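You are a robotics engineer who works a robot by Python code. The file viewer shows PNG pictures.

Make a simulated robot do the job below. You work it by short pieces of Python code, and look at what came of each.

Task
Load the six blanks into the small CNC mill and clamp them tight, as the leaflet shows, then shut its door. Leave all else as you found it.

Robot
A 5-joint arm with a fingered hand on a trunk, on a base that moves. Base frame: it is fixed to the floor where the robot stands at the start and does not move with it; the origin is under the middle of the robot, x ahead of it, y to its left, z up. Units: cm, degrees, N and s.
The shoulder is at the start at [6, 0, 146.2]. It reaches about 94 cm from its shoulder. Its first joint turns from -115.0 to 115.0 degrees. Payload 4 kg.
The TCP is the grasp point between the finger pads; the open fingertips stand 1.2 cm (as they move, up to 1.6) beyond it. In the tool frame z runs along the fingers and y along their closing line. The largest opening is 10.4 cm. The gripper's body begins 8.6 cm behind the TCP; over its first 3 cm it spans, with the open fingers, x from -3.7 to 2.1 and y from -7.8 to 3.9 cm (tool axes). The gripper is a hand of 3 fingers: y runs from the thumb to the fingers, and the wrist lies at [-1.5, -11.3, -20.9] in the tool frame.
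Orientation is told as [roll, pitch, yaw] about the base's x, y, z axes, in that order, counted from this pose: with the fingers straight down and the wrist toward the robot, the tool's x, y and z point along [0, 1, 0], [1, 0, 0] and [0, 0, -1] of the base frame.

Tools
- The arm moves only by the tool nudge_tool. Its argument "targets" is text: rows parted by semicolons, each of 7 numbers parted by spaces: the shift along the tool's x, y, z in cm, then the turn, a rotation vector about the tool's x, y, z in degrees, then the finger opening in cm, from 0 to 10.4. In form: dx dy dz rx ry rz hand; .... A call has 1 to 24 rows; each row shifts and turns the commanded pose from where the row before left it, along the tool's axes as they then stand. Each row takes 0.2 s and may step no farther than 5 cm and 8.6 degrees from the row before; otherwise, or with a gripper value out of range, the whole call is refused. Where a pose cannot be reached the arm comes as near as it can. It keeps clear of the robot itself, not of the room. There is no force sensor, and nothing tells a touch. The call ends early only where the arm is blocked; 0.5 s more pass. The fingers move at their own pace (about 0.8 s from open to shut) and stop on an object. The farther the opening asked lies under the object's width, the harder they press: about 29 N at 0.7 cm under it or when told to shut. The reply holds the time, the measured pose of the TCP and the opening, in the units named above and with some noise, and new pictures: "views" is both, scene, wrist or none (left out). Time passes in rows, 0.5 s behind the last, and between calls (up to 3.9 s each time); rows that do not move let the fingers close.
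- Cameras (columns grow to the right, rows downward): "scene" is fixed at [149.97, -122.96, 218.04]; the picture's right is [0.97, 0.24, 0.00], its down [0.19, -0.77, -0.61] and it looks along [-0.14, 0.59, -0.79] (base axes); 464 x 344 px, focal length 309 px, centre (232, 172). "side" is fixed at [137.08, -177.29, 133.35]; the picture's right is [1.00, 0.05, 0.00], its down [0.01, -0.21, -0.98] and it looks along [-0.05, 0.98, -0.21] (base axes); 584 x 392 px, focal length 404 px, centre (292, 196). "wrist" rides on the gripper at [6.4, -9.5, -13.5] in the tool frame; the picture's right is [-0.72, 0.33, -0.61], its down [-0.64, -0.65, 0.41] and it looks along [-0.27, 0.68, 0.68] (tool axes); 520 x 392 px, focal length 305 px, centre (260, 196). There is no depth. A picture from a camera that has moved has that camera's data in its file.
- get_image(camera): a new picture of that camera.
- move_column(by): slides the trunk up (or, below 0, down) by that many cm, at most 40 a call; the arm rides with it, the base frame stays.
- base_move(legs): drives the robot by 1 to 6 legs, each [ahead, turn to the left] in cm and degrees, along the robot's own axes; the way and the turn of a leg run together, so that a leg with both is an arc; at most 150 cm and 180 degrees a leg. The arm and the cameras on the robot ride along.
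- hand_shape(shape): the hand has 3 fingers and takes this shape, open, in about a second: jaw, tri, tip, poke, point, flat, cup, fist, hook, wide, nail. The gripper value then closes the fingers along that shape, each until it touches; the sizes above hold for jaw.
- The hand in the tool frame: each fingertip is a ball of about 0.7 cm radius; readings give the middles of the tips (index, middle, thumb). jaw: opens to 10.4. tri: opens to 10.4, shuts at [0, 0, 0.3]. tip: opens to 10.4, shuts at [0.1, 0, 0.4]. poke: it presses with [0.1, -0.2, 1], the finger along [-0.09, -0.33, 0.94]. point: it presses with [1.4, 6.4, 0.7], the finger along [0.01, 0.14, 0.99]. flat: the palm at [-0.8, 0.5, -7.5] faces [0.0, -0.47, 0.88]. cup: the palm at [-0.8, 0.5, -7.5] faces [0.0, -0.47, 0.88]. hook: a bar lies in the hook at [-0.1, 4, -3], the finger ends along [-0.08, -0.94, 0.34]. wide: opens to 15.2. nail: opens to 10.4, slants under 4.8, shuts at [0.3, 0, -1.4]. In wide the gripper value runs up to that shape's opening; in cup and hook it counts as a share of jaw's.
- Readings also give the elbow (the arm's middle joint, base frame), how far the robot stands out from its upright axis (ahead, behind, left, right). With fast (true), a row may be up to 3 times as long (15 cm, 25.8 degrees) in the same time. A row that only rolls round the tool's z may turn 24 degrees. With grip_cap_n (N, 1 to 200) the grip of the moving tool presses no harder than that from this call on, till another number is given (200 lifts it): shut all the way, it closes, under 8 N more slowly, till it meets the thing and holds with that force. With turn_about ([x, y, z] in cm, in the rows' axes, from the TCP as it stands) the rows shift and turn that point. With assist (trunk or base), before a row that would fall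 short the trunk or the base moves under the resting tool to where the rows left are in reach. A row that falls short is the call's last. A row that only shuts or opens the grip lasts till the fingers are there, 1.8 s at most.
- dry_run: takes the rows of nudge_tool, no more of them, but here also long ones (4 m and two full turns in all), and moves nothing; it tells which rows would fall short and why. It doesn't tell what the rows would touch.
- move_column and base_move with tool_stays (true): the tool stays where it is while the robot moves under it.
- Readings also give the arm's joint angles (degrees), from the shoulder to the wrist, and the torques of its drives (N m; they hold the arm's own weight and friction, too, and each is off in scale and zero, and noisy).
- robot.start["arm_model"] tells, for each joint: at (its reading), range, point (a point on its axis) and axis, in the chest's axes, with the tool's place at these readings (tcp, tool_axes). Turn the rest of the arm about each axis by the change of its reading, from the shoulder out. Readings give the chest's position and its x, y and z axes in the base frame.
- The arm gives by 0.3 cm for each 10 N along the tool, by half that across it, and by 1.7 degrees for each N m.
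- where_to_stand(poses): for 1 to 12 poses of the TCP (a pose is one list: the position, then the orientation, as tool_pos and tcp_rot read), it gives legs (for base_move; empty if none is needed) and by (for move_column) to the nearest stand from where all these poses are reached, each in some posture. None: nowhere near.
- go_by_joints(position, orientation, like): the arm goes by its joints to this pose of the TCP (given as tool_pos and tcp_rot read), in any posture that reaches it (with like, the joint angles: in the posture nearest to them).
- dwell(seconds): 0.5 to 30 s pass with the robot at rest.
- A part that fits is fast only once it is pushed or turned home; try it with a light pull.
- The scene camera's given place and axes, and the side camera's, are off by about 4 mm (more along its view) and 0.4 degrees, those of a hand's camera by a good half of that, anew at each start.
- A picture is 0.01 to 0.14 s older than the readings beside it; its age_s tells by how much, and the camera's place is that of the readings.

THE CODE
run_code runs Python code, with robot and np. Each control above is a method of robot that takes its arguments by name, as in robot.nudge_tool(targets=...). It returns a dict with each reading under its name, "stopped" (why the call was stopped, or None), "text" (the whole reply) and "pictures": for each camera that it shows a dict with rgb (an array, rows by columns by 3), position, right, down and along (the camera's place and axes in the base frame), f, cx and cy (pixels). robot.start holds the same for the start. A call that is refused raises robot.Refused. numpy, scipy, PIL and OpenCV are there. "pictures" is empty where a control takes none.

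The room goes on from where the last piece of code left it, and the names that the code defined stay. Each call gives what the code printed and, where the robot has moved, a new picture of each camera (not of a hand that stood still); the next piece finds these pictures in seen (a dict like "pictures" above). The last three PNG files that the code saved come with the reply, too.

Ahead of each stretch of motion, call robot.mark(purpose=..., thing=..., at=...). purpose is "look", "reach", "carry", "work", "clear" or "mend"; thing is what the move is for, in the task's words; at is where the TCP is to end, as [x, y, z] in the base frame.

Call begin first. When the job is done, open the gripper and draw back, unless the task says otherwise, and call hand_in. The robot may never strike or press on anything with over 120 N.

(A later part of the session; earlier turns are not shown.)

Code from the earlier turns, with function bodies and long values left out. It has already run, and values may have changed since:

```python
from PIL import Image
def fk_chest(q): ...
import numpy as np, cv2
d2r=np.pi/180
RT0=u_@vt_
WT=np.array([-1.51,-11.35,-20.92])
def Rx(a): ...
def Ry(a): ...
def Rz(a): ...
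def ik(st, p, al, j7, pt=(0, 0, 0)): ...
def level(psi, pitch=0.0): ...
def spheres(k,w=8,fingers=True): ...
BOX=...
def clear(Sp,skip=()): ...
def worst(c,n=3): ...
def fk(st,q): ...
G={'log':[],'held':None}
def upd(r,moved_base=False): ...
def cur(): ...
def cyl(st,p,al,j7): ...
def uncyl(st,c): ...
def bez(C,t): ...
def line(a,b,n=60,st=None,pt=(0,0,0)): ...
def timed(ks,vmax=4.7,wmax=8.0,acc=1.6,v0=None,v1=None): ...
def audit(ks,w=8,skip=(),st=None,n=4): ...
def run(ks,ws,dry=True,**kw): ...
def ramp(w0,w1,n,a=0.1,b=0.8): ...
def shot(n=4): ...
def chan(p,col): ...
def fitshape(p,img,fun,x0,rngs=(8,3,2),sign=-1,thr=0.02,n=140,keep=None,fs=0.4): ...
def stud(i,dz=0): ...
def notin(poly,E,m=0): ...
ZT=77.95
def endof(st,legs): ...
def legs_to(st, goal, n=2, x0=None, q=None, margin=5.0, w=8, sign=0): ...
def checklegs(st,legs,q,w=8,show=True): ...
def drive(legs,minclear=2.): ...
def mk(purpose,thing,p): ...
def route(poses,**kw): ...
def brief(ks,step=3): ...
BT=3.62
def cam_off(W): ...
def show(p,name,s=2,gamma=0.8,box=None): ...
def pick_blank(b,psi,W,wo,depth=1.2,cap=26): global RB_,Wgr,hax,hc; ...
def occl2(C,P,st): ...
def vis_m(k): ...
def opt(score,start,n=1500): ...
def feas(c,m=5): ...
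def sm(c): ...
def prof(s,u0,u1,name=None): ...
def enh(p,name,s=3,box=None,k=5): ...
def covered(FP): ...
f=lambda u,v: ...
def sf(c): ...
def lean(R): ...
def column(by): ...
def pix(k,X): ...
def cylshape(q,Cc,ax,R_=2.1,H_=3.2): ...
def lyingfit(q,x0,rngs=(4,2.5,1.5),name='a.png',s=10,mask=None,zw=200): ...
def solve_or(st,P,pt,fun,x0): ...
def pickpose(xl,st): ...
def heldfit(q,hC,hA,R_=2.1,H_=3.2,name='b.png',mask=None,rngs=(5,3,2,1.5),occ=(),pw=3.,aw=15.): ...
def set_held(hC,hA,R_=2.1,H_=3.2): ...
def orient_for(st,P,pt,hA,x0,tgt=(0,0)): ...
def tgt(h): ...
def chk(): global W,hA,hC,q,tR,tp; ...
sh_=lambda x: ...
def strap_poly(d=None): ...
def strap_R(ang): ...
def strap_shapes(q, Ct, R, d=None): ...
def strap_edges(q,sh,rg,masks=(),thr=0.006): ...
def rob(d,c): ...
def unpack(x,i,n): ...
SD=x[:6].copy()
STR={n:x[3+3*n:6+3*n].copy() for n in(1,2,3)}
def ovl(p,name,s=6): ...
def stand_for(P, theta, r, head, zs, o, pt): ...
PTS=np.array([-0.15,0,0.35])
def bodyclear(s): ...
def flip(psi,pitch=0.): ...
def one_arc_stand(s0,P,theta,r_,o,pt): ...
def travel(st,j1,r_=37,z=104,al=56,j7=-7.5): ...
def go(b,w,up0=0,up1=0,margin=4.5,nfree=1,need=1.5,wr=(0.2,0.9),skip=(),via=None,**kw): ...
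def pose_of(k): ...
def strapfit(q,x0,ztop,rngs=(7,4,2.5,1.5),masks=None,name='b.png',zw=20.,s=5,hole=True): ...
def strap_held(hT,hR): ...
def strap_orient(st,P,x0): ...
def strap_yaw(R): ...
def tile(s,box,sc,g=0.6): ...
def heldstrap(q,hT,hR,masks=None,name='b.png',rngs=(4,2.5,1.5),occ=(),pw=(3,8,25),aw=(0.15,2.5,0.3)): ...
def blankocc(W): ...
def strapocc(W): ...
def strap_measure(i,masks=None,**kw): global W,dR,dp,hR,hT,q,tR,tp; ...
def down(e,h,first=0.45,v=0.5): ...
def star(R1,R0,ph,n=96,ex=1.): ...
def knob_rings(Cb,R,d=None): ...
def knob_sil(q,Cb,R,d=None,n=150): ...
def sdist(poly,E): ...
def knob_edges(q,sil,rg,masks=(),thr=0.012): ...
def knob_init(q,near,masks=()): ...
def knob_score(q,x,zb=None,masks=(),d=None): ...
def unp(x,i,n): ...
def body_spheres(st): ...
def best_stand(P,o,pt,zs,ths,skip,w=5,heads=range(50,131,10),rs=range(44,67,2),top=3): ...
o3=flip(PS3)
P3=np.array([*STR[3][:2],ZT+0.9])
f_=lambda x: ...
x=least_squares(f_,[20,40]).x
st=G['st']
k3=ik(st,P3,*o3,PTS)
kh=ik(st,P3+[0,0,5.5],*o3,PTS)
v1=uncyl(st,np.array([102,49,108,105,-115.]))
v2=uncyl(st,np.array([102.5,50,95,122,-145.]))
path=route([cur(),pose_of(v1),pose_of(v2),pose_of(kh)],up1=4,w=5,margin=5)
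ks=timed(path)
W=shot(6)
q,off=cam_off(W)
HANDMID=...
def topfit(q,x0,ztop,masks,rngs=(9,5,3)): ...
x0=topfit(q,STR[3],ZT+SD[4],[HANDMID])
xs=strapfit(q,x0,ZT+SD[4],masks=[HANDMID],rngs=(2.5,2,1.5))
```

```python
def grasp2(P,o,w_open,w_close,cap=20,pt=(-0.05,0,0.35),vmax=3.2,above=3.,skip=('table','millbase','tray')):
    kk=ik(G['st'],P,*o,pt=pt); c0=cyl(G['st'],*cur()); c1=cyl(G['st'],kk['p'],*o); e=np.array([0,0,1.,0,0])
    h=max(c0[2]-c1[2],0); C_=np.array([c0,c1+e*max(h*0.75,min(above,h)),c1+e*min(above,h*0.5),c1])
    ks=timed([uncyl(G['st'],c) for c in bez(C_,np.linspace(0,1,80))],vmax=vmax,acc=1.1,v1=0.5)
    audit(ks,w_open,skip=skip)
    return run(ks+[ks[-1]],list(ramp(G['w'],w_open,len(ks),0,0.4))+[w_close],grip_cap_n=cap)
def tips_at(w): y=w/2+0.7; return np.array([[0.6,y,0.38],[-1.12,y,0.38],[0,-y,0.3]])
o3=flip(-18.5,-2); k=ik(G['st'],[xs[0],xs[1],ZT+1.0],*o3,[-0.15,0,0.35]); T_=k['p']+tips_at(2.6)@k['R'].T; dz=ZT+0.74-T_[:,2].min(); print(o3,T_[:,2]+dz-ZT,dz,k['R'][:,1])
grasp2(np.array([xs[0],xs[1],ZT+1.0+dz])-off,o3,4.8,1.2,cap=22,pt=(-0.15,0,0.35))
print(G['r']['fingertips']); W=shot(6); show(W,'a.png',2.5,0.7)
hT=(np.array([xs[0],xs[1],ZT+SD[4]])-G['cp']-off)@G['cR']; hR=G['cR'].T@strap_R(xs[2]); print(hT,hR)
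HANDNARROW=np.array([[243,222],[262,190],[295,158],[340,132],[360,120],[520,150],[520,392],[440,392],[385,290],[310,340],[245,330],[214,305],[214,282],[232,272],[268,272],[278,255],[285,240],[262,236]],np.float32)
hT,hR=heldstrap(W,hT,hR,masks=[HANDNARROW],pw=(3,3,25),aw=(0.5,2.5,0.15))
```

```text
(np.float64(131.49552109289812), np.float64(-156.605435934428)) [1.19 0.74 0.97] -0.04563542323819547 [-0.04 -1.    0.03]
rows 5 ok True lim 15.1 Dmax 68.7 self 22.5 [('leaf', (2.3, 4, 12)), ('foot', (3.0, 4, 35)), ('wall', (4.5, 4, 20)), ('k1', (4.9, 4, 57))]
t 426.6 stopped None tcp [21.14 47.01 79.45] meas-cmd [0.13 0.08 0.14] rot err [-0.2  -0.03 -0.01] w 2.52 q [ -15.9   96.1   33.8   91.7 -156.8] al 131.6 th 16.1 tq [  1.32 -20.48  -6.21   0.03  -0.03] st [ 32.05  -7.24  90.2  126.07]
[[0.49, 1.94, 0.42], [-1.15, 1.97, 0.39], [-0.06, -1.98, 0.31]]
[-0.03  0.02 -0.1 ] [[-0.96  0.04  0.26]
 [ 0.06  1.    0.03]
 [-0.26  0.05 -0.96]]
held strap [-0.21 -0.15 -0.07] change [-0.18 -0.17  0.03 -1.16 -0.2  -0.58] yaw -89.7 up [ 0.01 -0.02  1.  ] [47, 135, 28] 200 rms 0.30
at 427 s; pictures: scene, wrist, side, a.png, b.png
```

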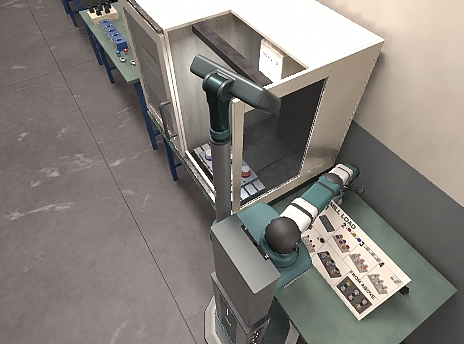

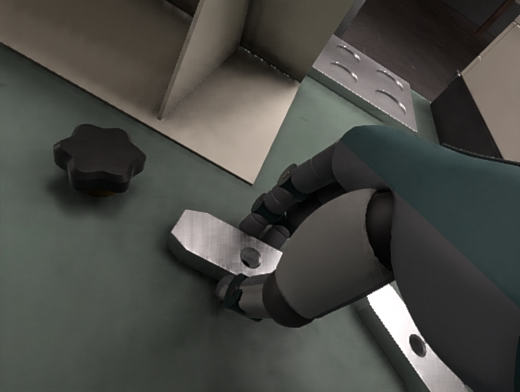

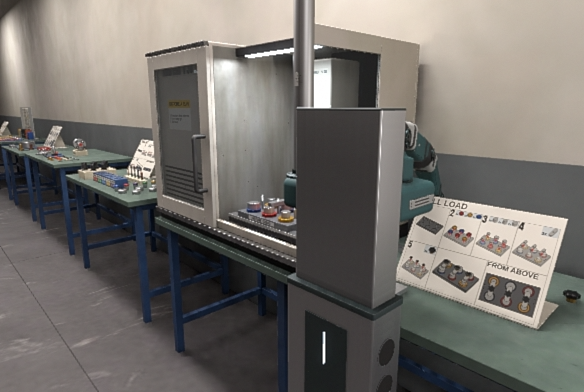

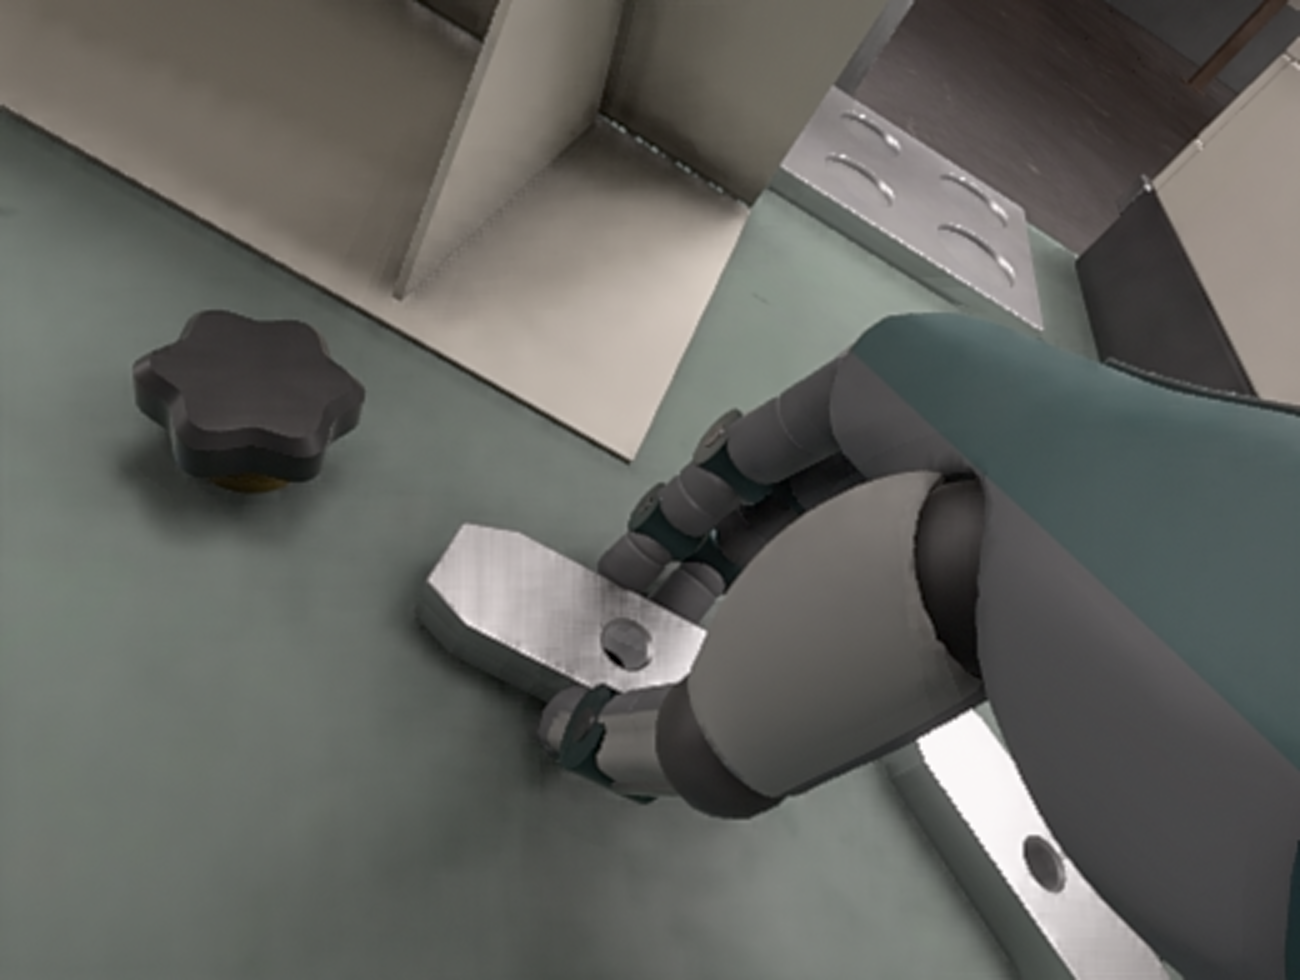

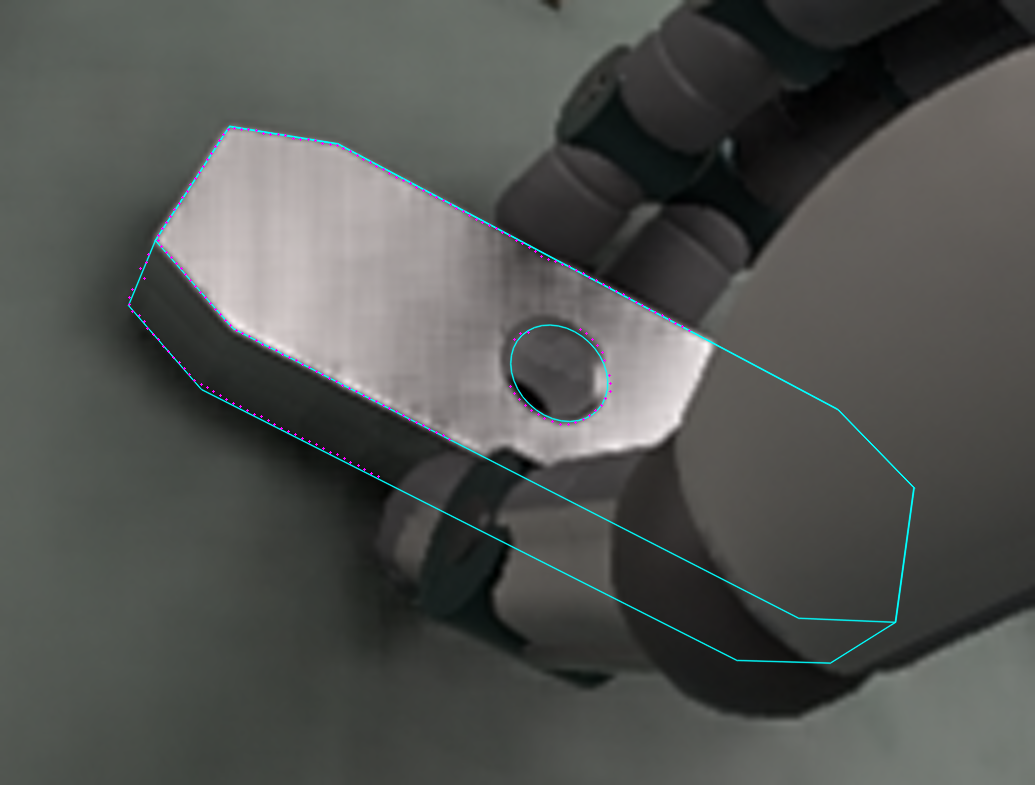

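```python
strap_held(hT,hR); st=G['st']; mk('carry','strap',stud(2,BT+1))
v2=uncyl(st,np.array([102.5,50,96,122,-145.])); v1=uncyl(st,np.array([102,49,110,105,-115.])); kt=uncyl(st,np.array([st[2]+10,39,115,82,-65.]))
p0,al,j7=cur(); a=(p0+[0,0,3.5],al,j7)
path=line(cur(),a,15)+route([a,pose_of(v2),pose_of(v1),pose_of(kt)],up0=4,w=3,margin=5)[1:]
ks=timed(path,vmax=4.2,wmax=7.5,v0=0.6,acc=1.0); m=audit(ks[3:],3); brief(ks,2)
if m>2:
    run(ks,G['w']); print(G['r']['fingertips']); W=shot(6); hT1,hR1=heldstrap(W,hT,hR,masks=[HANDNARROW],pw=(3,3,20),aw=(0.3,0.8,0.15))
```

```text
rows 18 ok True lim 17.5 Dmax 65.3 self 21.7 [('wall', (4.8, 0, 30)), ('leaf', (6.0, 11, 66)), ('k3', (6.7, 0, 66)), ('table', (8.0, 0, 78))]
[[21, 47, 80, 132, -16], [21, 47, 84, 131, -16], [21, 47, 92, 126, -16], [21, 47, 99, 118, -16], [22, 47, 105, 111, -16], [22, 46, 109, 104, -16], [23, 44, 111, 98, -16], [24, 41, 113, 92, -15], [25, 39, 114, 86, -15], [25, 38, 115, 83, -14], [25, 37, 115, 82, -14]]
t 431.3 stopped None tcp [ 25.16  36.99 114.95] meas-cmd [ 0.04 -0.16 -0.05] rot err [ 0.02 -0.01 -0.04] w 2.31 q [-13.9   9.3 121.4  41.4 -64.9] al 82.1 th 14.1 tq [  0.7  -12.24  -8.07  -0.06  -0.07] st [ 32.05  -7.22  90.2  126.04]
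[[0.57, 1.83, 0.42], [-0.96, 1.86, 0.32], [0.12, -1.84, 0.14]]
held strap [-0.2  -0.11 -0.07] change [ 0.01  0.04  0.    0.14 -0.31 -0.94] yaw -0.7 up [-0.64 -0.25  0.73] [47, 129, 28] 188 rms 0.26
at 431 s; pictures: scene, wrist, side, b.png
```

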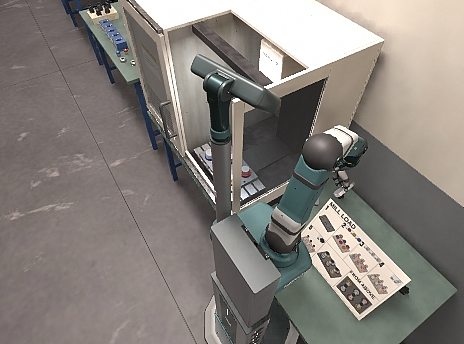

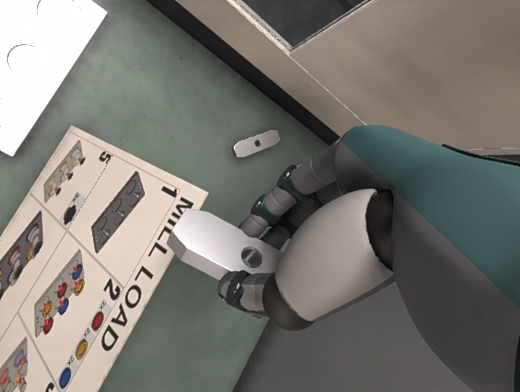

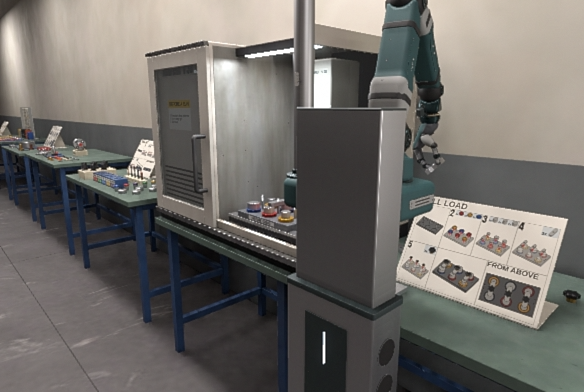

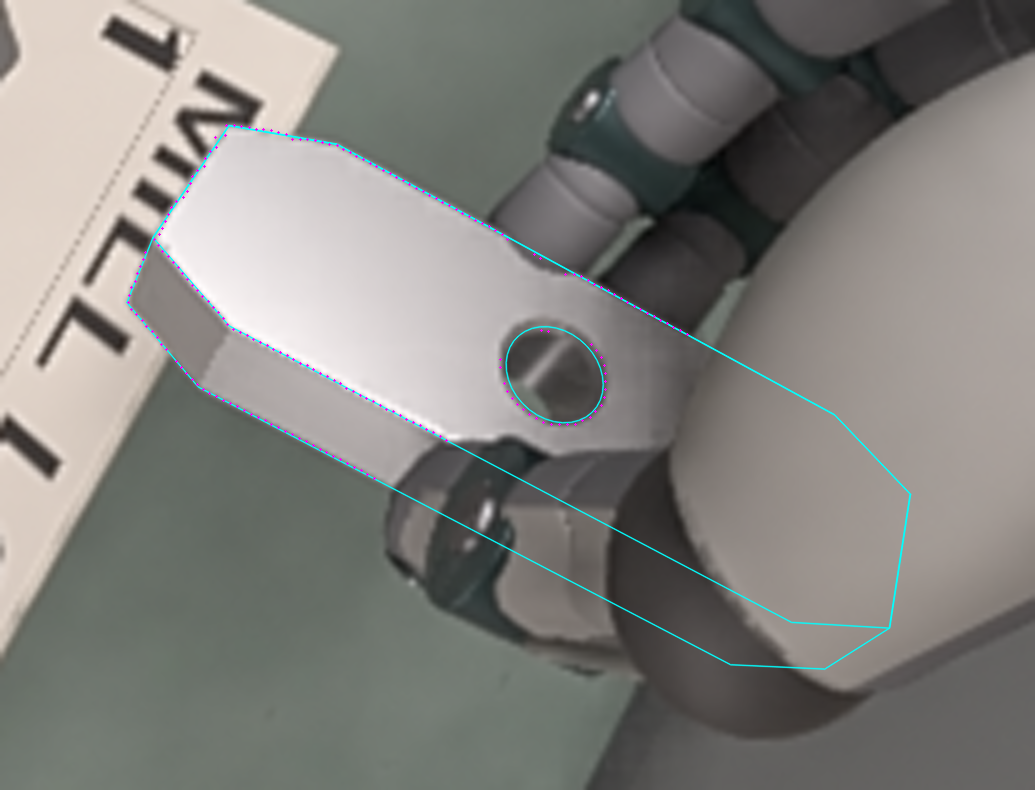

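```python
r=robot.dwell(seconds=1.0); upd(r); print(r['fingertips'],r['width']); W=shot(8)
ss=G['shots'][-3:]; T=[tile(s,(200,205,300,325),5) for s in ss]; Image.fromarray(np.hstack(T)).save('a.png')
```

```text
[[0.57, 1.83, 0.42], [-0.96, 1.86, 0.32], [0.09, -1.91, 0.28]] 2.31
at 432 s; pictures: scene, wrist, side, a.png
```

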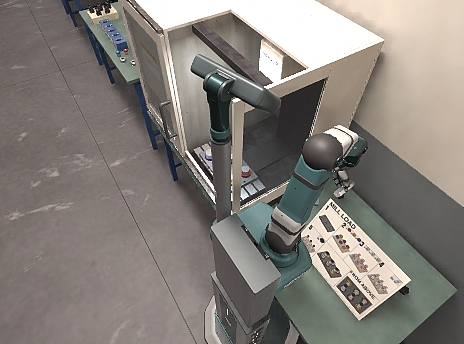

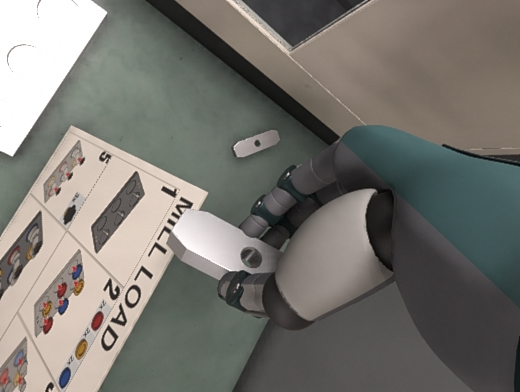

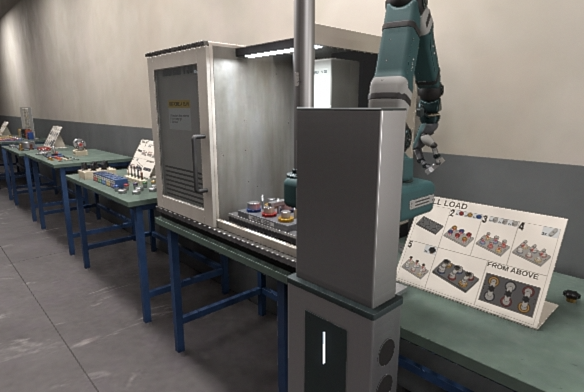

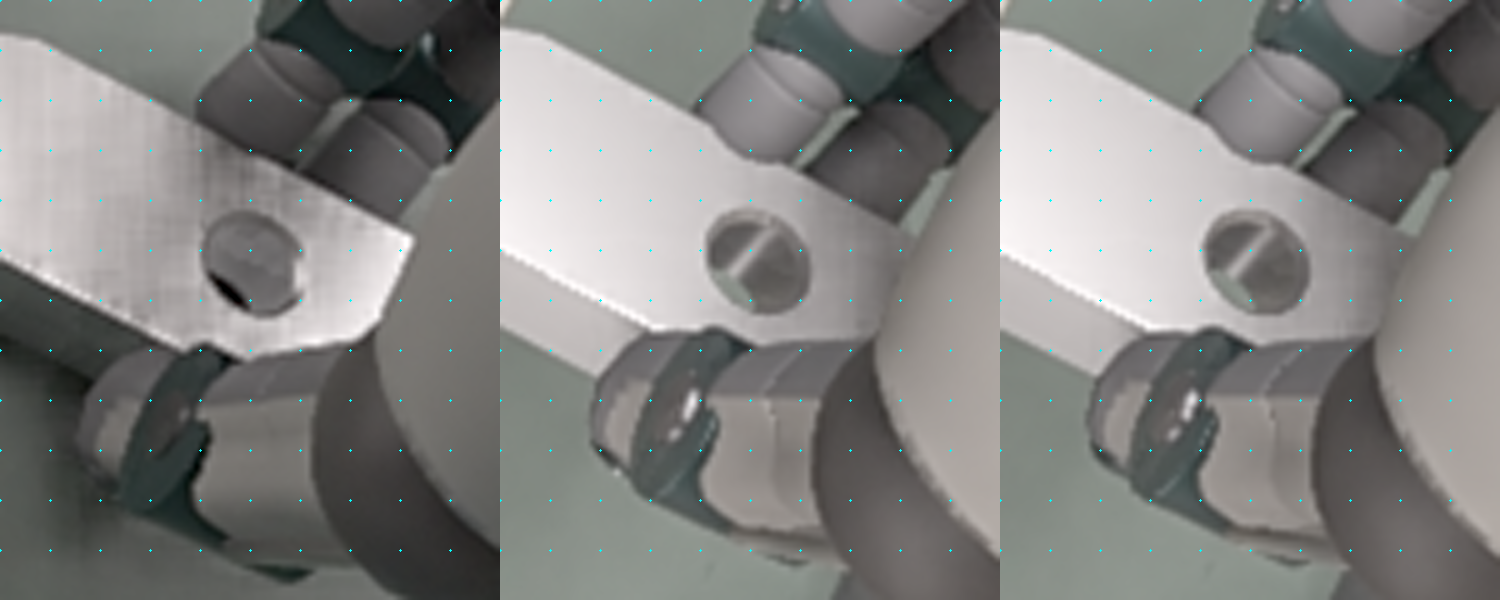

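```python
hT,hR=hT1,hR1; strap_held(hT,hR); st=G['st']
oo=strap_orient(st,stud(2,5),level(-18)); R0=Rz(90)@Ry(oo[0])@Rx(oo[1])@RT0; print(oo,strap_yaw(R0))
def tilt_orient(st,P,t,x0): return solve_or(st,P,hT,lambda R:[(R@hR)[2,1],(R@hR)[2,0]-np.sin(t*d2r)],x0)
for t in (-6,-3,3,6):
    o_=tilt_orient(st,stud(2,5),t,oo); print(t,o_,strap_yaw(Rz(90)@Ry(o_[0])@Rx(o_[1])@RT0))
for th in (-50,-52,-54):
    for r_,h in ((56,0),(60,0),(60,-10),(60,10)):
        s=stand_for(stud(2,5),th,r_,h,st[3],oo,hT); k=ik(s,stud(2,5),*oo,hT); kh=ik(s,stud(2,11),*oo,hT)
        print(th,s.round(1),k['q'].round(0),round(k['D']),worst(clear(spheres(k,4),('stud3','bFR','bBR','plate')),2),worst(clear(spheres(kh,4),('stud3','bFR','bBR','plate')),1),bodyclear(s))
```

```text
[47.38 23.72] 72.94774985206038
-6 [45.32 31.89] 67.02955169435634
-3 [46.42 27.88] 69.90755594433566
3 [48.18 19.41] 76.13552675479099
6 [48.81 14.99] 79.45068559507223
-50 [-73.8 -33.6   0.  126.1] [-40.  57.  83.  -3.  24.] 57 [('s2', 4.2, 57), ('lbody', 4.4, 10)] [('lbody', 4.5, 11)] ('handle', 7.9, 126)
-50 [-76.9 -36.1   0.  126.1] [-40.  63.  71.   4.  24.] 61 [('s2', 4.2, 57), ('lbody', 4.6, 11)] [('lbody', 4.6, 12)] ('handle', 11.8, 126)
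-50 [-76.8 -35.1 -10.  126.1] [-50.  63.  71.   4.  24.] 61 [('s2', 4.2, 57), ('lbody', 4.6, 11)] [('lbody', 4.6, 12)] ('lbody', 11.1, 111)
-50 [-76.8 -37.2  10.  126.1] [-30.  63.  71.   4.  24.] 61 [('s2', 4.2, 57), ('lbody', 4.6, 11)] [('lbody', 4.6, 12)] ('lbody', 13.0, 126)
-52 [-75.4 -31.7   0.  126.1] [-38.  57.  83.  -3.  24.] 57 [('lbody', 3.1, 10), ('s2', 4.1, 57)] [('lbody', 3.3, 11)] ('handle', 7.6, 126)
-52 [-78.6 -34.2   0.  126.1] [-38.  63.  71.   4.  24.] 61 [('lbody', 3.3, 11), ('s2', 4.1, 57)] [('lbody', 3.4, 12)] ('leg0', 11.3, 10)
-52 [-78.5 -33.2 -10.  126.1] [-48.  63.  71.   4.  24.] 61 [('lbody', 3.3, 11), ('s2', 4.1, 57)] [('lbody', 3.4, 12)] ('lbody', 9.1, 111)
-52 [-78.5 -35.2  10.  126.1] [-28.  63.  71.   4.  24.] 61 [('lbody', 3.3, 11), ('s2', 4.1, 57)] [('lbody', 3.4, 12)] ('lbody', 11.0, 126)
-54 [-77.  -29.9   0.  126.1] [-36.  57.  83.  -3.  24.] 57 [('lbody', 1.9, 10), ('s2', 4.1, 57)] [('lbody', 2.0, 11)] ('lbody', 7.7, 111)
-54 [-80.2 -32.2   0.  126.1] [-36.  63.  71.   4.  24.] 61 [('lbody', 2.0, 11), ('s2', 4.1, 57)] [('lbody', 2.1, 12)] ('leg0', 8.7, 10)
-54 [-80.1 -31.2 -10.  126.1] [-46.  63.  71.   4.  24.] 61 [('lbody', 2.0, 11), ('s2', 4.1, 57)] [('lbody', 2.1, 12)] ('lbody', 7.1, 111)
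-54 [-80.1 -33.2  10.  126.1] [-26.  63.  71.   4.  24.] 61 [('lbody', 2.0, 11), ('s2', 4.1, 57)] [('lbody', 2.1, 12)] ('lbody', 9.0, 126)
at 432 s; pictures: none, as the robot has not moved
```

```python
import inspect
print(G['st'],G['q'],G['cp'],G['w'],G['sts'][-6:])
for k,v in BOX.items(): print(k,v)
st=G['st']
for goal in [(-78.5,-35,5),(-76.9,-36.1,0),(-78.5,-35,10)]:
  for n in (2,3):
    try:
        legs=legs_to(st,np.array([*goal,st[3]]),n=n,q=G['q'],margin=9,sign=-1)
        print(goal,n,np.round(legs,1).tolist(),endof(st,legs)); checklegs(st,legs,G['q'])
    except Exception as ex: print('err',ex)
```

```text
[ 32.04  -7.22  90.2  126.05] [-13.9   9.3 121.4  41.4 -64.9] [ 25.12  37.15 115.  ] 1.2 [array([ 32.04,  -7.25,  90.2 , 126.13]), array([ 32.05,  -7.25,  90.2 , 126.13]), array([ 32.05,  -7.21,  90.2 , 125.95]), array([ 32.05,  -7.17,  90.2 , 125.94]), array([ 32.03,  -7.24,  90.2 , 126.11])]
table (-104, 79, -3.1, 66, 74, 78.0)
millbase (-99, 0.2, -3, 65, 78, 88.4)
plate (-46.6, -4, 3.5, 22.6, 85, np.float64(92.40929938552235))
rwall (-2.4, 0.45, -0.1, 65, 78, 158)
lbody (-100, -48.3, -3, 65, 78, 160)
handle (-53.5, -50.3, -9, -2, 100, 123.5)
bar (-49, 0, 11.3, 17, 151.5, 157)
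roof (-49, 0, 28.5, 65, 155, 158)
head (-34, -17, 32, 55, 114, 155)
wall (-300, 300, 68.5, 80, 0, 300)
leg1 (-14, -9, 1, 66, 0, 74)
leg2 (72, 78, 1, 66, 0, 74)
leg0 (-103, -97, 1, 66, 0, 75)
tray (6, 30.2, 0.5, 17.3, 78, 79.6)
stud1 (np.float64(-35.718606265186), np.float64(-34.918606265186), np.float64(13.079964847219053), np.float64(13.879964847219053), np.float64(92.40929938552235), 98.7)
stud2 (np.float64(-26.07034051225334), np.float64(-25.27034051225334), np.float64(13.007258138013455), np.float64(13.807258138013456), np.float64(92.40929938552235), 98.7)
stud3 (np.float64(-16.42207475932068), np.float64(-15.62207475932068), np.float64(12.934551428807858), np.float64(13.734551428807858), np.float64(92.40929938552235), 98.7)
rwall2 (-2, 0.9, 25, 65, 78, 158)
foot (22, 65.3, 21, 40.2, 77.9, 78.5)
fin1 (56, 58, 24, 38.5, 78, 90)
fin2 (29, 31.5, 24, 38.5, 78, 90)
bBR (np.float64(-17.77151291527307), np.float64(-14.201512915273073), np.float64(16.26864992445635), np.float64(19.83864992445635), np.float64(92.40929938552235), np.float64(96.40929938552235))
bBL (np.float64(-36.728044421138385), np.float64(-33.838044421138385), np.float64(16.754063342867546), np.float64(19.644063342867547), np.float64(92.40929938552235), np.float64(96.40929938552235))
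bBM (np.float64(-27.75977866820573), np.float64(-23.50977866820573), np.float64(16.00135663366195), np.float64(20.25135663366195), np.float64(92.40929938552235), np.float64(96.05929938552235))
bFL (np.float64(-37.479168109233605), np.float64(-33.229168109233605), np.float64(6.635866351570559), np.float64(10.88586635157056), np.float64(92.40929938552235), np.float64(96.05929938552235))
bFR (np.float64(-17.502636603368295), np.float64(-14.612636603368294), np.float64(7.170452933159364), np.float64(10.060452933159365), np.float64(92.40929938552235), np.float64(96.05929938552235))
bFM (np.float64(-27.49090235630095), np.float64(-23.92090235630095), np.float64(6.903159642364962), np.float64(10.473159642364962), np.float64(92.40929938552235), np.float64(96.05929938552235))
s2 (np.float64(-27.12034051225334), np.float64(-24.22034051225334), np.float64(8.757258138013455), np.float64(18.057258138013456), 96, 97.5)
k1 (np.float64(13.727059546479015), np.float64(17.727059546479015), np.float64(55.96542535672007), np.float64(59.96542535672007), 78, 80.75)
k2 (np.float64(64.4076573314113), np.float64(68.4076573314113), np.float64(44.02488218042364), np.float64(48.02488218042364), 78, 80.75)
k3 (np.float64(28.97174614508547), np.float64(32.97174614508547), np.float64(43.97096124311683), np.float64(47.97096124311683), 78, 80.75)
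(-78.5, -35, 5) 2 [[-113.2, -131.5], [-31.0, 46.1]] [-78.52 -35.06   4.84 126.05]
legs [[-113.2, -131.5], [-31.0, 46.1]] end [-78.52 -35.06   4.84 126.05] shoulder [-72.54 -34.55 126.05] body (4.9, 'table', [32.0, -7.0, 90.0, 126.0]) arm (-0.4, 'rwall2', 30, [32.0, -7.0, 90.0, 126.0])
(-78.5, -35, 5) 3 [[-42.6, -66.5], [-68.1, -50.2], [-23.4, 31.4]] [-78.5  -35.02   4.93 126.05]
legs [[-42.6, -66.5], [-68.1, -50.2], [-23.4, 31.4]] end [-78.5  -35.02   4.93 126.05] shoulder [-72.52 -34.51 126.05] body (4.9, 'table', [32.0, -7.0, 90.0, 126.0]) arm (-0.4, 'rwall2', 30, [32.0, -7.0, 90.0, 126.0])
(-76.9, -36.1, 0) 2 [[-72.5, -106.7], [-59.8, 16.3]] [-76.9  -36.12  -0.17 126.05]
legs [[-72.5, -106.7], [-59.8, 16.3]] end [-76.9  -36.12  -0.17 126.05] shoulder [-70.9  -36.13 126.05] body (4.9, 'table', [32.0, -7.0, 90.0, 126.0]) arm (-0.4, 'rwall2', 30, [32.0, -7.0, 90.0, 126.0])
(-76.9, -36.1, 0) 3 [[-33.3, -57.6], [-46.4, -46.9], [-49.6, 14.2]] [-76.9  -36.13  -0.11 126.05]
legs [[-33.3, -57.6], [-46.4, -46.9], [-49.6, 14.2]] end [-76.9  -36.13  -0.11 126.05] shoulder [-70.9  -36.14 126.05] body (4.9, 'table', [32.0, -7.0, 90.0, 126.0]) arm (-0.4, 'rwall2', 30, [32.0, -7.0, 90.0, 126.0])
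(-78.5, -35, 10) 2 [[-122.7, -137.2], [-24.0, 56.9]] [-78.52 -35.05   9.91 126.05]
legs [[-122.7, -137.2], [-24.0, 56.9]] end [-78.52 -35.05   9.91 126.05] shoulder [-72.61 -34.02 126.05] body (4.9, 'table', [32.0, -7.0, 90.0, 126.0]) arm (-0.4, 'rwall2', 30, [32.0, -7.0, 90.0, 126.0])
(-78.5, -35, 10) 3 [[-38.6, -71.9], [-79.9, -37.5], [-11.2, 29.2]] [-78.5  -35.01   9.99 126.05]
legs [[-38.6, -71.9], [-79.9, -37.5], [-11.2, 29.2]] end [-78.5  -35.01   9.99 126.05] shoulder [-72.59 -33.97 126.05] body (4.9, 'table', [32.0, -7.0, 90.0, 126.0]) arm (-0.4, 'rwall2', 30, [32.0, -7.0, 90.0, 126.0])
at 432 s; pictures: none, as the robot has not moved
```

```python
for c in ['scene','side','wrist']:
    p=robot.get_image(camera=c)['pictures'][c]
    show(p,c+'.png',2)
```

```text
at 432 s; pictures: scene.png, side.png, wrist.png
```

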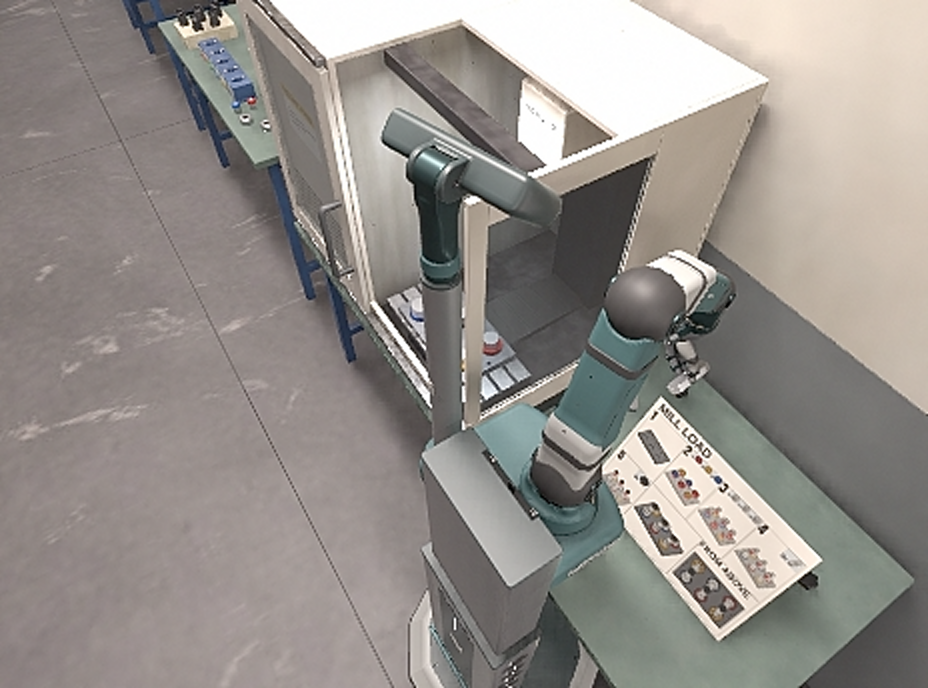

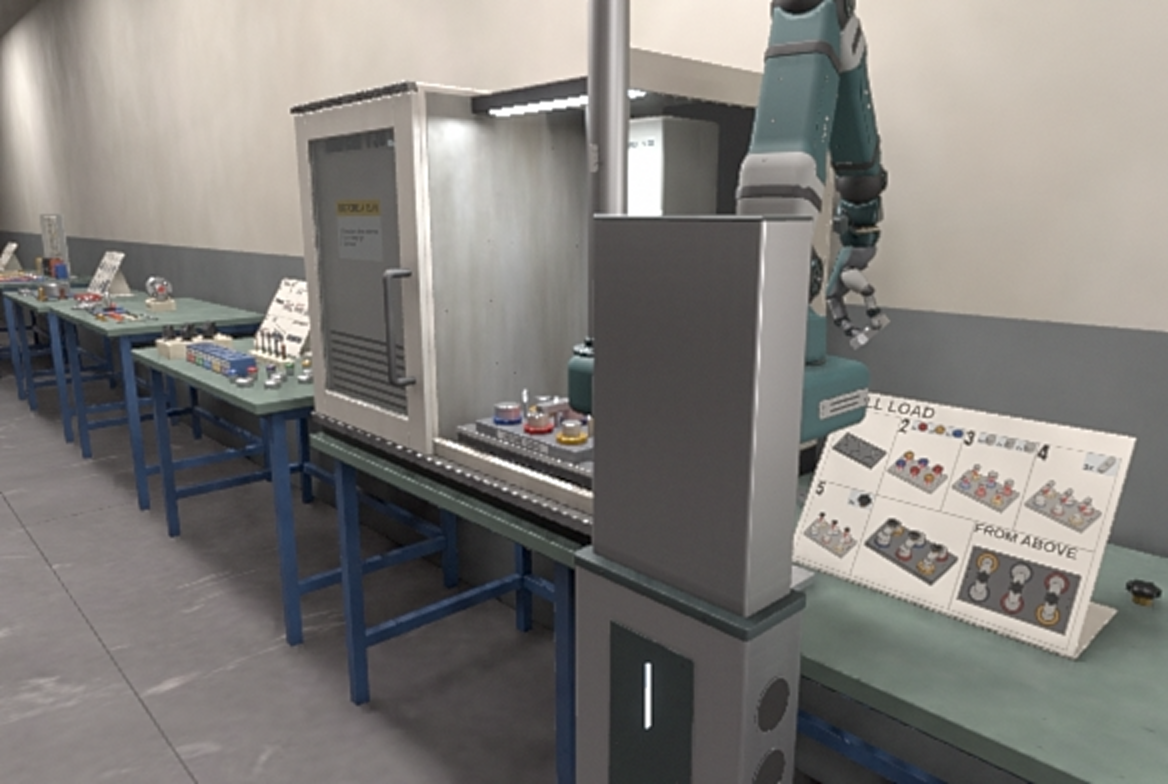

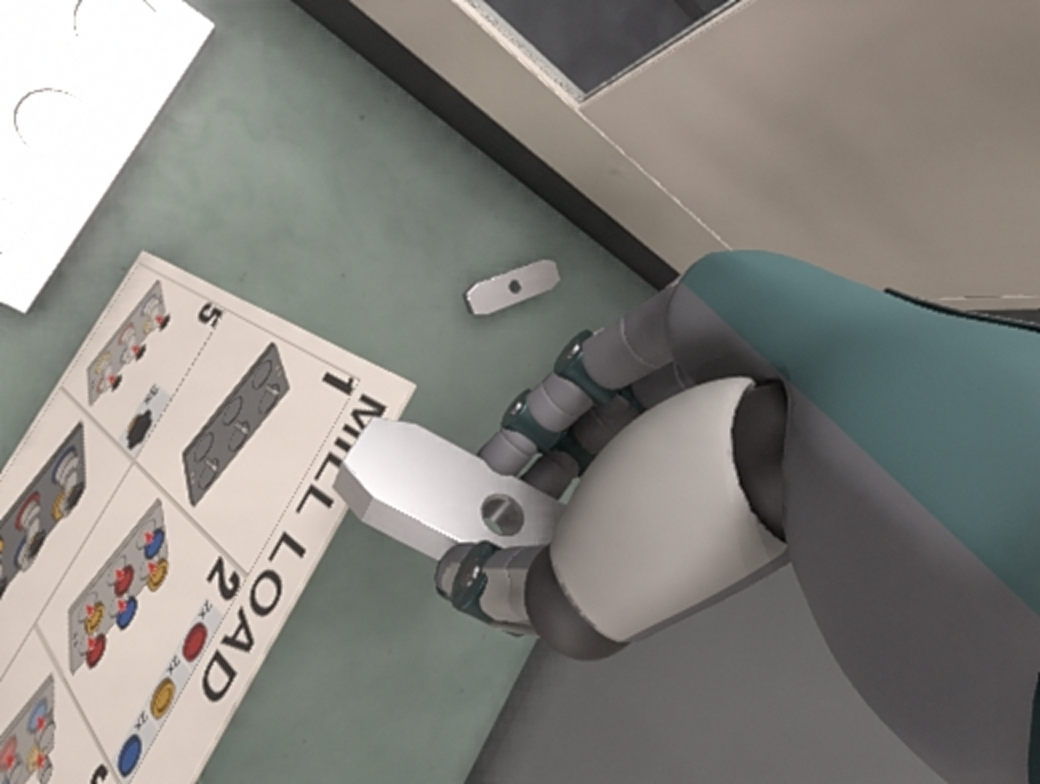

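```python
import dis
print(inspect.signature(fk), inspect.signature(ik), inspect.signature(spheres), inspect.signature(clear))
k=fk(G['st'],G['q']); print({a:(np.round(b,1) if not isinstance(b,bool) else b) for a,b in k.items()})
S=spheres(k,8); print(len(S)); print(np.round(S[24:],1))
print(worst(clear(S,()),4))
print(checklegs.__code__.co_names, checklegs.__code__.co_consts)
print(G['held'])
```

```text
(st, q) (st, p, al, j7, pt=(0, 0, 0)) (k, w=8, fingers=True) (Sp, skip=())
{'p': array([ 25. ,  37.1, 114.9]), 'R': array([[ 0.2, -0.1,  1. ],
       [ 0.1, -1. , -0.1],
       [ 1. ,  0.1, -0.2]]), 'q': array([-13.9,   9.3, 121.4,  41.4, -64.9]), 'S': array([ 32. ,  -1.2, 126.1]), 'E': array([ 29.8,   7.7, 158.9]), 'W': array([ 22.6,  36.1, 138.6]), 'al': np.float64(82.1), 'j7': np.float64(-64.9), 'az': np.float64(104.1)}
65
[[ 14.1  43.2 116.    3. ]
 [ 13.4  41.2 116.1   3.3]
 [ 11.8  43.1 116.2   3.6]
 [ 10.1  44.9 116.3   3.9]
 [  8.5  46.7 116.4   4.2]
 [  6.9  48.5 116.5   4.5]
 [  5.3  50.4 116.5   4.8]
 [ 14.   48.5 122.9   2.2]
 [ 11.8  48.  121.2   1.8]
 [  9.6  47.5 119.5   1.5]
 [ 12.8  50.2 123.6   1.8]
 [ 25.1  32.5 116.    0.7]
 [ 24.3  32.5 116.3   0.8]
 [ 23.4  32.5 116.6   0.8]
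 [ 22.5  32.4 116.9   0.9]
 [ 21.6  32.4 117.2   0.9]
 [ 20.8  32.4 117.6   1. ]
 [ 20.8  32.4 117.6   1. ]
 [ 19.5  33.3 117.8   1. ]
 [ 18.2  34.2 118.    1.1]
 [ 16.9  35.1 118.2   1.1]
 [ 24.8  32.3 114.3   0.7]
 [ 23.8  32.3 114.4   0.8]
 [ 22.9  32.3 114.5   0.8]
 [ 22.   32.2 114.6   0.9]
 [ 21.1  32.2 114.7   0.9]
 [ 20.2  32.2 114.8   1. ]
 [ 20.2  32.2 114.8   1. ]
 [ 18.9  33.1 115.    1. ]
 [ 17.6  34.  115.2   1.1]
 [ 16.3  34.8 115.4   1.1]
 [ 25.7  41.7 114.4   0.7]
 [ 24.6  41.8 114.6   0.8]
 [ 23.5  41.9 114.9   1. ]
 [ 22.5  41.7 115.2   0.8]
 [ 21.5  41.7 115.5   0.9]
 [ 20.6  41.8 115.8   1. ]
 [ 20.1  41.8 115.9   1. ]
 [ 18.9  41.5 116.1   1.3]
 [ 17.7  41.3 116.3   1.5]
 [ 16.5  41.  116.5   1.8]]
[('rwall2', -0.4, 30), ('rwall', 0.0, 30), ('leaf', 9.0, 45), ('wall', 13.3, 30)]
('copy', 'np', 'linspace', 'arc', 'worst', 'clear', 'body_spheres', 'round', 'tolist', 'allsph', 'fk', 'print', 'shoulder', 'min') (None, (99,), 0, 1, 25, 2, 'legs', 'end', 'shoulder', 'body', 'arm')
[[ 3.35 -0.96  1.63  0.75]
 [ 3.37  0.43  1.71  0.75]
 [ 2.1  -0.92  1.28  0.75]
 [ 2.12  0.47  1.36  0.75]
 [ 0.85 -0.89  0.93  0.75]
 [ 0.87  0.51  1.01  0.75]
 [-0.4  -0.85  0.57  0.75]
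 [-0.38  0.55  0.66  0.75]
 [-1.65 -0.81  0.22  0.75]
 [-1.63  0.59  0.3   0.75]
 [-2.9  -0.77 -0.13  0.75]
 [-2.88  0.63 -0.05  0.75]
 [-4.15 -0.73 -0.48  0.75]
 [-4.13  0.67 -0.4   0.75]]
at 432 s; pictures: none, as the robot has not moved
```

```python
print(np.round(G['R'],2));print(np.round(G['cR'],2));print(RT0,WT)
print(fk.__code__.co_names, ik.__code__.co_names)
k2=ik(G['st'],*cur()); print(np.round(k2['R'],2),k2['W'],k2['q'])
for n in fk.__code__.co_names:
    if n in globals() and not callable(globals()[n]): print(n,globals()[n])
dis.dis(fk)
```

```text
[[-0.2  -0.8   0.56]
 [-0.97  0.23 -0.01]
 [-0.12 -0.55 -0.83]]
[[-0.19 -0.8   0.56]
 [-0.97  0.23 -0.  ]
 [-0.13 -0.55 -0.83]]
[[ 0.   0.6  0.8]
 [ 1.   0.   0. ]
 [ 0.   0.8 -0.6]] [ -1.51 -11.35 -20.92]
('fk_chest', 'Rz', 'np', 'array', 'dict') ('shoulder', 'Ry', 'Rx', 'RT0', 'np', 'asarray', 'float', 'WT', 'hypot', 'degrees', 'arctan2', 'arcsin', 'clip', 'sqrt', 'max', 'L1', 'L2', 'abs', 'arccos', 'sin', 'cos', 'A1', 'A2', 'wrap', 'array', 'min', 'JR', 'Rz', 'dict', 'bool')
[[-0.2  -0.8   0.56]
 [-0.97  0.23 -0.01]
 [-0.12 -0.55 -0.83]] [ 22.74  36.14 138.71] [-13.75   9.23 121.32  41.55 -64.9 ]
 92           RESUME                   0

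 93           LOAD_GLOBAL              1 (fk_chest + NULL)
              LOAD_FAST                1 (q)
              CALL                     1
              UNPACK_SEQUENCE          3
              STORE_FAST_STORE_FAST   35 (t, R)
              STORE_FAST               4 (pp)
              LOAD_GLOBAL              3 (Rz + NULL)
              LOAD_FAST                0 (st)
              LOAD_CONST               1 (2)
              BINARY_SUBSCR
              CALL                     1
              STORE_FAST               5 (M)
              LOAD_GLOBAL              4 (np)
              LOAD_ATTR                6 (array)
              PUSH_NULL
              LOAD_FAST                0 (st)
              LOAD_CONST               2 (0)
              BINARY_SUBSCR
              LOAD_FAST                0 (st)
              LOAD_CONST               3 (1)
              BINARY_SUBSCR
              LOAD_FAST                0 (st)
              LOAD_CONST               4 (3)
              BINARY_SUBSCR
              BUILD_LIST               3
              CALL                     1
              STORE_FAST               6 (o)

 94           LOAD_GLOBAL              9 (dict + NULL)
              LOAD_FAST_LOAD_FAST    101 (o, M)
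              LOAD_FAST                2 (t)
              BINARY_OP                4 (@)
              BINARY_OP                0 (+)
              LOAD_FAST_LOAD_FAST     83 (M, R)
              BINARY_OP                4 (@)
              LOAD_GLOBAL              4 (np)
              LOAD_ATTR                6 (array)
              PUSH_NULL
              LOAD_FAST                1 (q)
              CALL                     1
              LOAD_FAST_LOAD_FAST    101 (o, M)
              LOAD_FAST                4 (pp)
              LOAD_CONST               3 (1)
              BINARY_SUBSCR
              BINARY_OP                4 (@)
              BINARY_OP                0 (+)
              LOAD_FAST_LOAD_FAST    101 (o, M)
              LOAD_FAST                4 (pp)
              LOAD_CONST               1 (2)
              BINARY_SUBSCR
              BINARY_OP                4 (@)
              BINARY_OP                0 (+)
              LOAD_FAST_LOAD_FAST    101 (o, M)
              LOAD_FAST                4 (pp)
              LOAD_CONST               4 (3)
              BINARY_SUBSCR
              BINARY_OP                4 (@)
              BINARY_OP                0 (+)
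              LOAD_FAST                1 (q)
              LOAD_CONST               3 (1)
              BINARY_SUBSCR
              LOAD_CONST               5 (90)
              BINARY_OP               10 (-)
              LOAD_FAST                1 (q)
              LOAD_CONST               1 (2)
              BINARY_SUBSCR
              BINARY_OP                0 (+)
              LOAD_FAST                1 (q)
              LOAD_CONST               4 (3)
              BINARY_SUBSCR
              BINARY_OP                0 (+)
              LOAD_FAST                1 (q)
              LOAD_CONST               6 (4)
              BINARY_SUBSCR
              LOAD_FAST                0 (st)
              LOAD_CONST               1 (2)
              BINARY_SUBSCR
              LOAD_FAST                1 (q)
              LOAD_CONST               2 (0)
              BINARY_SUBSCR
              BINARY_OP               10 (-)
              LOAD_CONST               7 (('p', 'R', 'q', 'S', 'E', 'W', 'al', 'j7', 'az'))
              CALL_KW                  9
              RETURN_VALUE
at 432 s; pictures: none, as the robot has not moved
```

```python
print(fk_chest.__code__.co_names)
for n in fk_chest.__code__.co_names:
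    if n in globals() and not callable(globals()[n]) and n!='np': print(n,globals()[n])
print(robot.start['arm_model'])
```

```text
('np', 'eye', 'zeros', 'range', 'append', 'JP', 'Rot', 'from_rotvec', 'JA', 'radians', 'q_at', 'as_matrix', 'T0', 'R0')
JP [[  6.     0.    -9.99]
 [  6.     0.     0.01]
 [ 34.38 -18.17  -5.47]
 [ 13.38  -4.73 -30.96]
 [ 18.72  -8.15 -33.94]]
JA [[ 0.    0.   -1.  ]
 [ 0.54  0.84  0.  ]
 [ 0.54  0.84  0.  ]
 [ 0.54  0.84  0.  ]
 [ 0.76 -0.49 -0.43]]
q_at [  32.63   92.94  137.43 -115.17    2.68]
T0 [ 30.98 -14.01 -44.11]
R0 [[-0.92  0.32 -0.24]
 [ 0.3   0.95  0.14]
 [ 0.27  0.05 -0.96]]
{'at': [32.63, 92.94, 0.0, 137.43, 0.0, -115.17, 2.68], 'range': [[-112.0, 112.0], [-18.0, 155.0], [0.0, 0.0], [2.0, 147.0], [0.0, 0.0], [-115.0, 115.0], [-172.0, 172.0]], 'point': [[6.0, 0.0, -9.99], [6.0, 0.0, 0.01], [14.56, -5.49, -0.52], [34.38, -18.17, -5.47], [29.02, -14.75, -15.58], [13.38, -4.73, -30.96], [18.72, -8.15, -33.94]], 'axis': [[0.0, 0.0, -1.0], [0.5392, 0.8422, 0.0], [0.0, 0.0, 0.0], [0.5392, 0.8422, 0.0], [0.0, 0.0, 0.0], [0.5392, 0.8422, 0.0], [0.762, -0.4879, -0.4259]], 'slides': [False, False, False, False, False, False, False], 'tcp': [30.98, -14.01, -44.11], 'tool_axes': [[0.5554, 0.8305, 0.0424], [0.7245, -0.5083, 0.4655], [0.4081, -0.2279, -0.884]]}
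at 432 s; pictures: none, as the robot has not moved
```

```python
R0=np.array(robot.start['arm_model']['tool_axes']).T
k=fk(G['st'],G['q']); print(np.round(k['R'],2),k['p'])
CONST={n:np.array(globals()[n]).copy() for n in ['JP','JA','q_at','T0','R0','RT0','WT','L1','L2','A1','A2','JR','BT','ST','ZT','SD']}
def constcheck():
    for n,v in CONST.items():
        if not np.array_equal(np.array(globals()[n]),v): print('CONST changed',n); globals()[n]=v.copy() if v.ndim else float(v)
print({n:v for n,v in CONST.items() if v.size<8})
st=G['st']
for goal in [(-78.5,-35,5),(-76.9,-36.1,0),(-78.5,-35,10)]:
  for n in (2,3):
    try:
        legs=legs_to(st,np.array([*goal,st[3]]),n=n,q=G['q'],margin=9,sign=-1)
        checklegs(st,legs,G['q'])
    except Exception as ex: print('err',ex)
```

```text
[[-0.19 -0.8   0.56]
 [-0.97  0.23 -0.01]
 [-0.12 -0.55 -0.83]] [ 25.03  37.12 114.94]
{'q_at': array([  32.63,   92.94,  137.43, -115.17,    2.68]), 'T0': array([ 30.98, -14.01, -44.11]), 'WT': array([ -1.51, -11.35, -20.92]), 'L1': array(34.14), 'L2': array(35.66), 'A1': array(0.11), 'A2': array(0.1), 'BT': array(3.62), 'ST': array(6.3), 'ZT': array(77.95), 'SD': array([4.62, 1.41, 0.9 , 1.17, 1.42, 0.6 ])}
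legs [[-113.2, -131.5], [-31.0, 46.1]] end [-78.52 -35.06   4.84 126.05] shoulder [-72.54 -34.55 126.05] body (4.9, 'table', [32.0, -7.0, 90.0, 126.0]) arm (6.3, 'leaf', 45, [32.0, -12.0, 85.0, 126.0])
legs [[-44.7, -66.8], [-67.2, -51.8], [-23.4, 33.4]] end [-78.5  -35.     5.   126.05] shoulder [-72.52 -34.48 126.05] body (4.9, 'table', [32.0, -7.0, 90.0, 126.0]) arm (6.2, 'leaf', 35, [32.0, -9.0, 87.0, 126.0])
legs [[-65.2, -102.2], [-65.3, 11.7]] end [-76.9  -36.16  -0.25 126.05] shoulder [-70.9  -36.19 126.05] body (4.9, 'table', [32.0, -7.0, 90.0, 126.0]) arm (6.1, 'leaf', 35, [32.0, -10.0, 86.0, 126.0])
legs [[-33.6, -53.7], [-38.8, -50.8], [-58.2, 14.2]] end [-76.9  -36.13  -0.12 126.05] shoulder [-70.9  -36.14 126.05] body (4.9, 'table', [32.0, -7.0, 90.0, 126.0]) arm (6.1, 'leaf', 35, [32.0, -10.0, 86.0, 126.0])
legs [[-122.7, -137.2], [-24.0, 56.9]] end [-78.52 -35.05   9.91 126.05] shoulder [-72.61 -34.02 126.05] body (4.9, 'table', [32.0, -7.0, 90.0, 126.0]) arm (6.4, 'leaf', 45, [32.0, -12.0, 84.0, 126.0])
legs [[-42.5, -71.1], [-77.5, -43.1], [-12.2, 33.9]] end [-78.5  -35.01   9.97 126.05] shoulder [-72.59 -33.97 126.05] body (4.9, 'table', [32.0, -7.0, 90.0, 126.0]) arm (6.2, 'leaf', 35, [32.0, -9.0, 87.0, 126.0])
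at 432 s; pictures: none, as the robot has not moved
```

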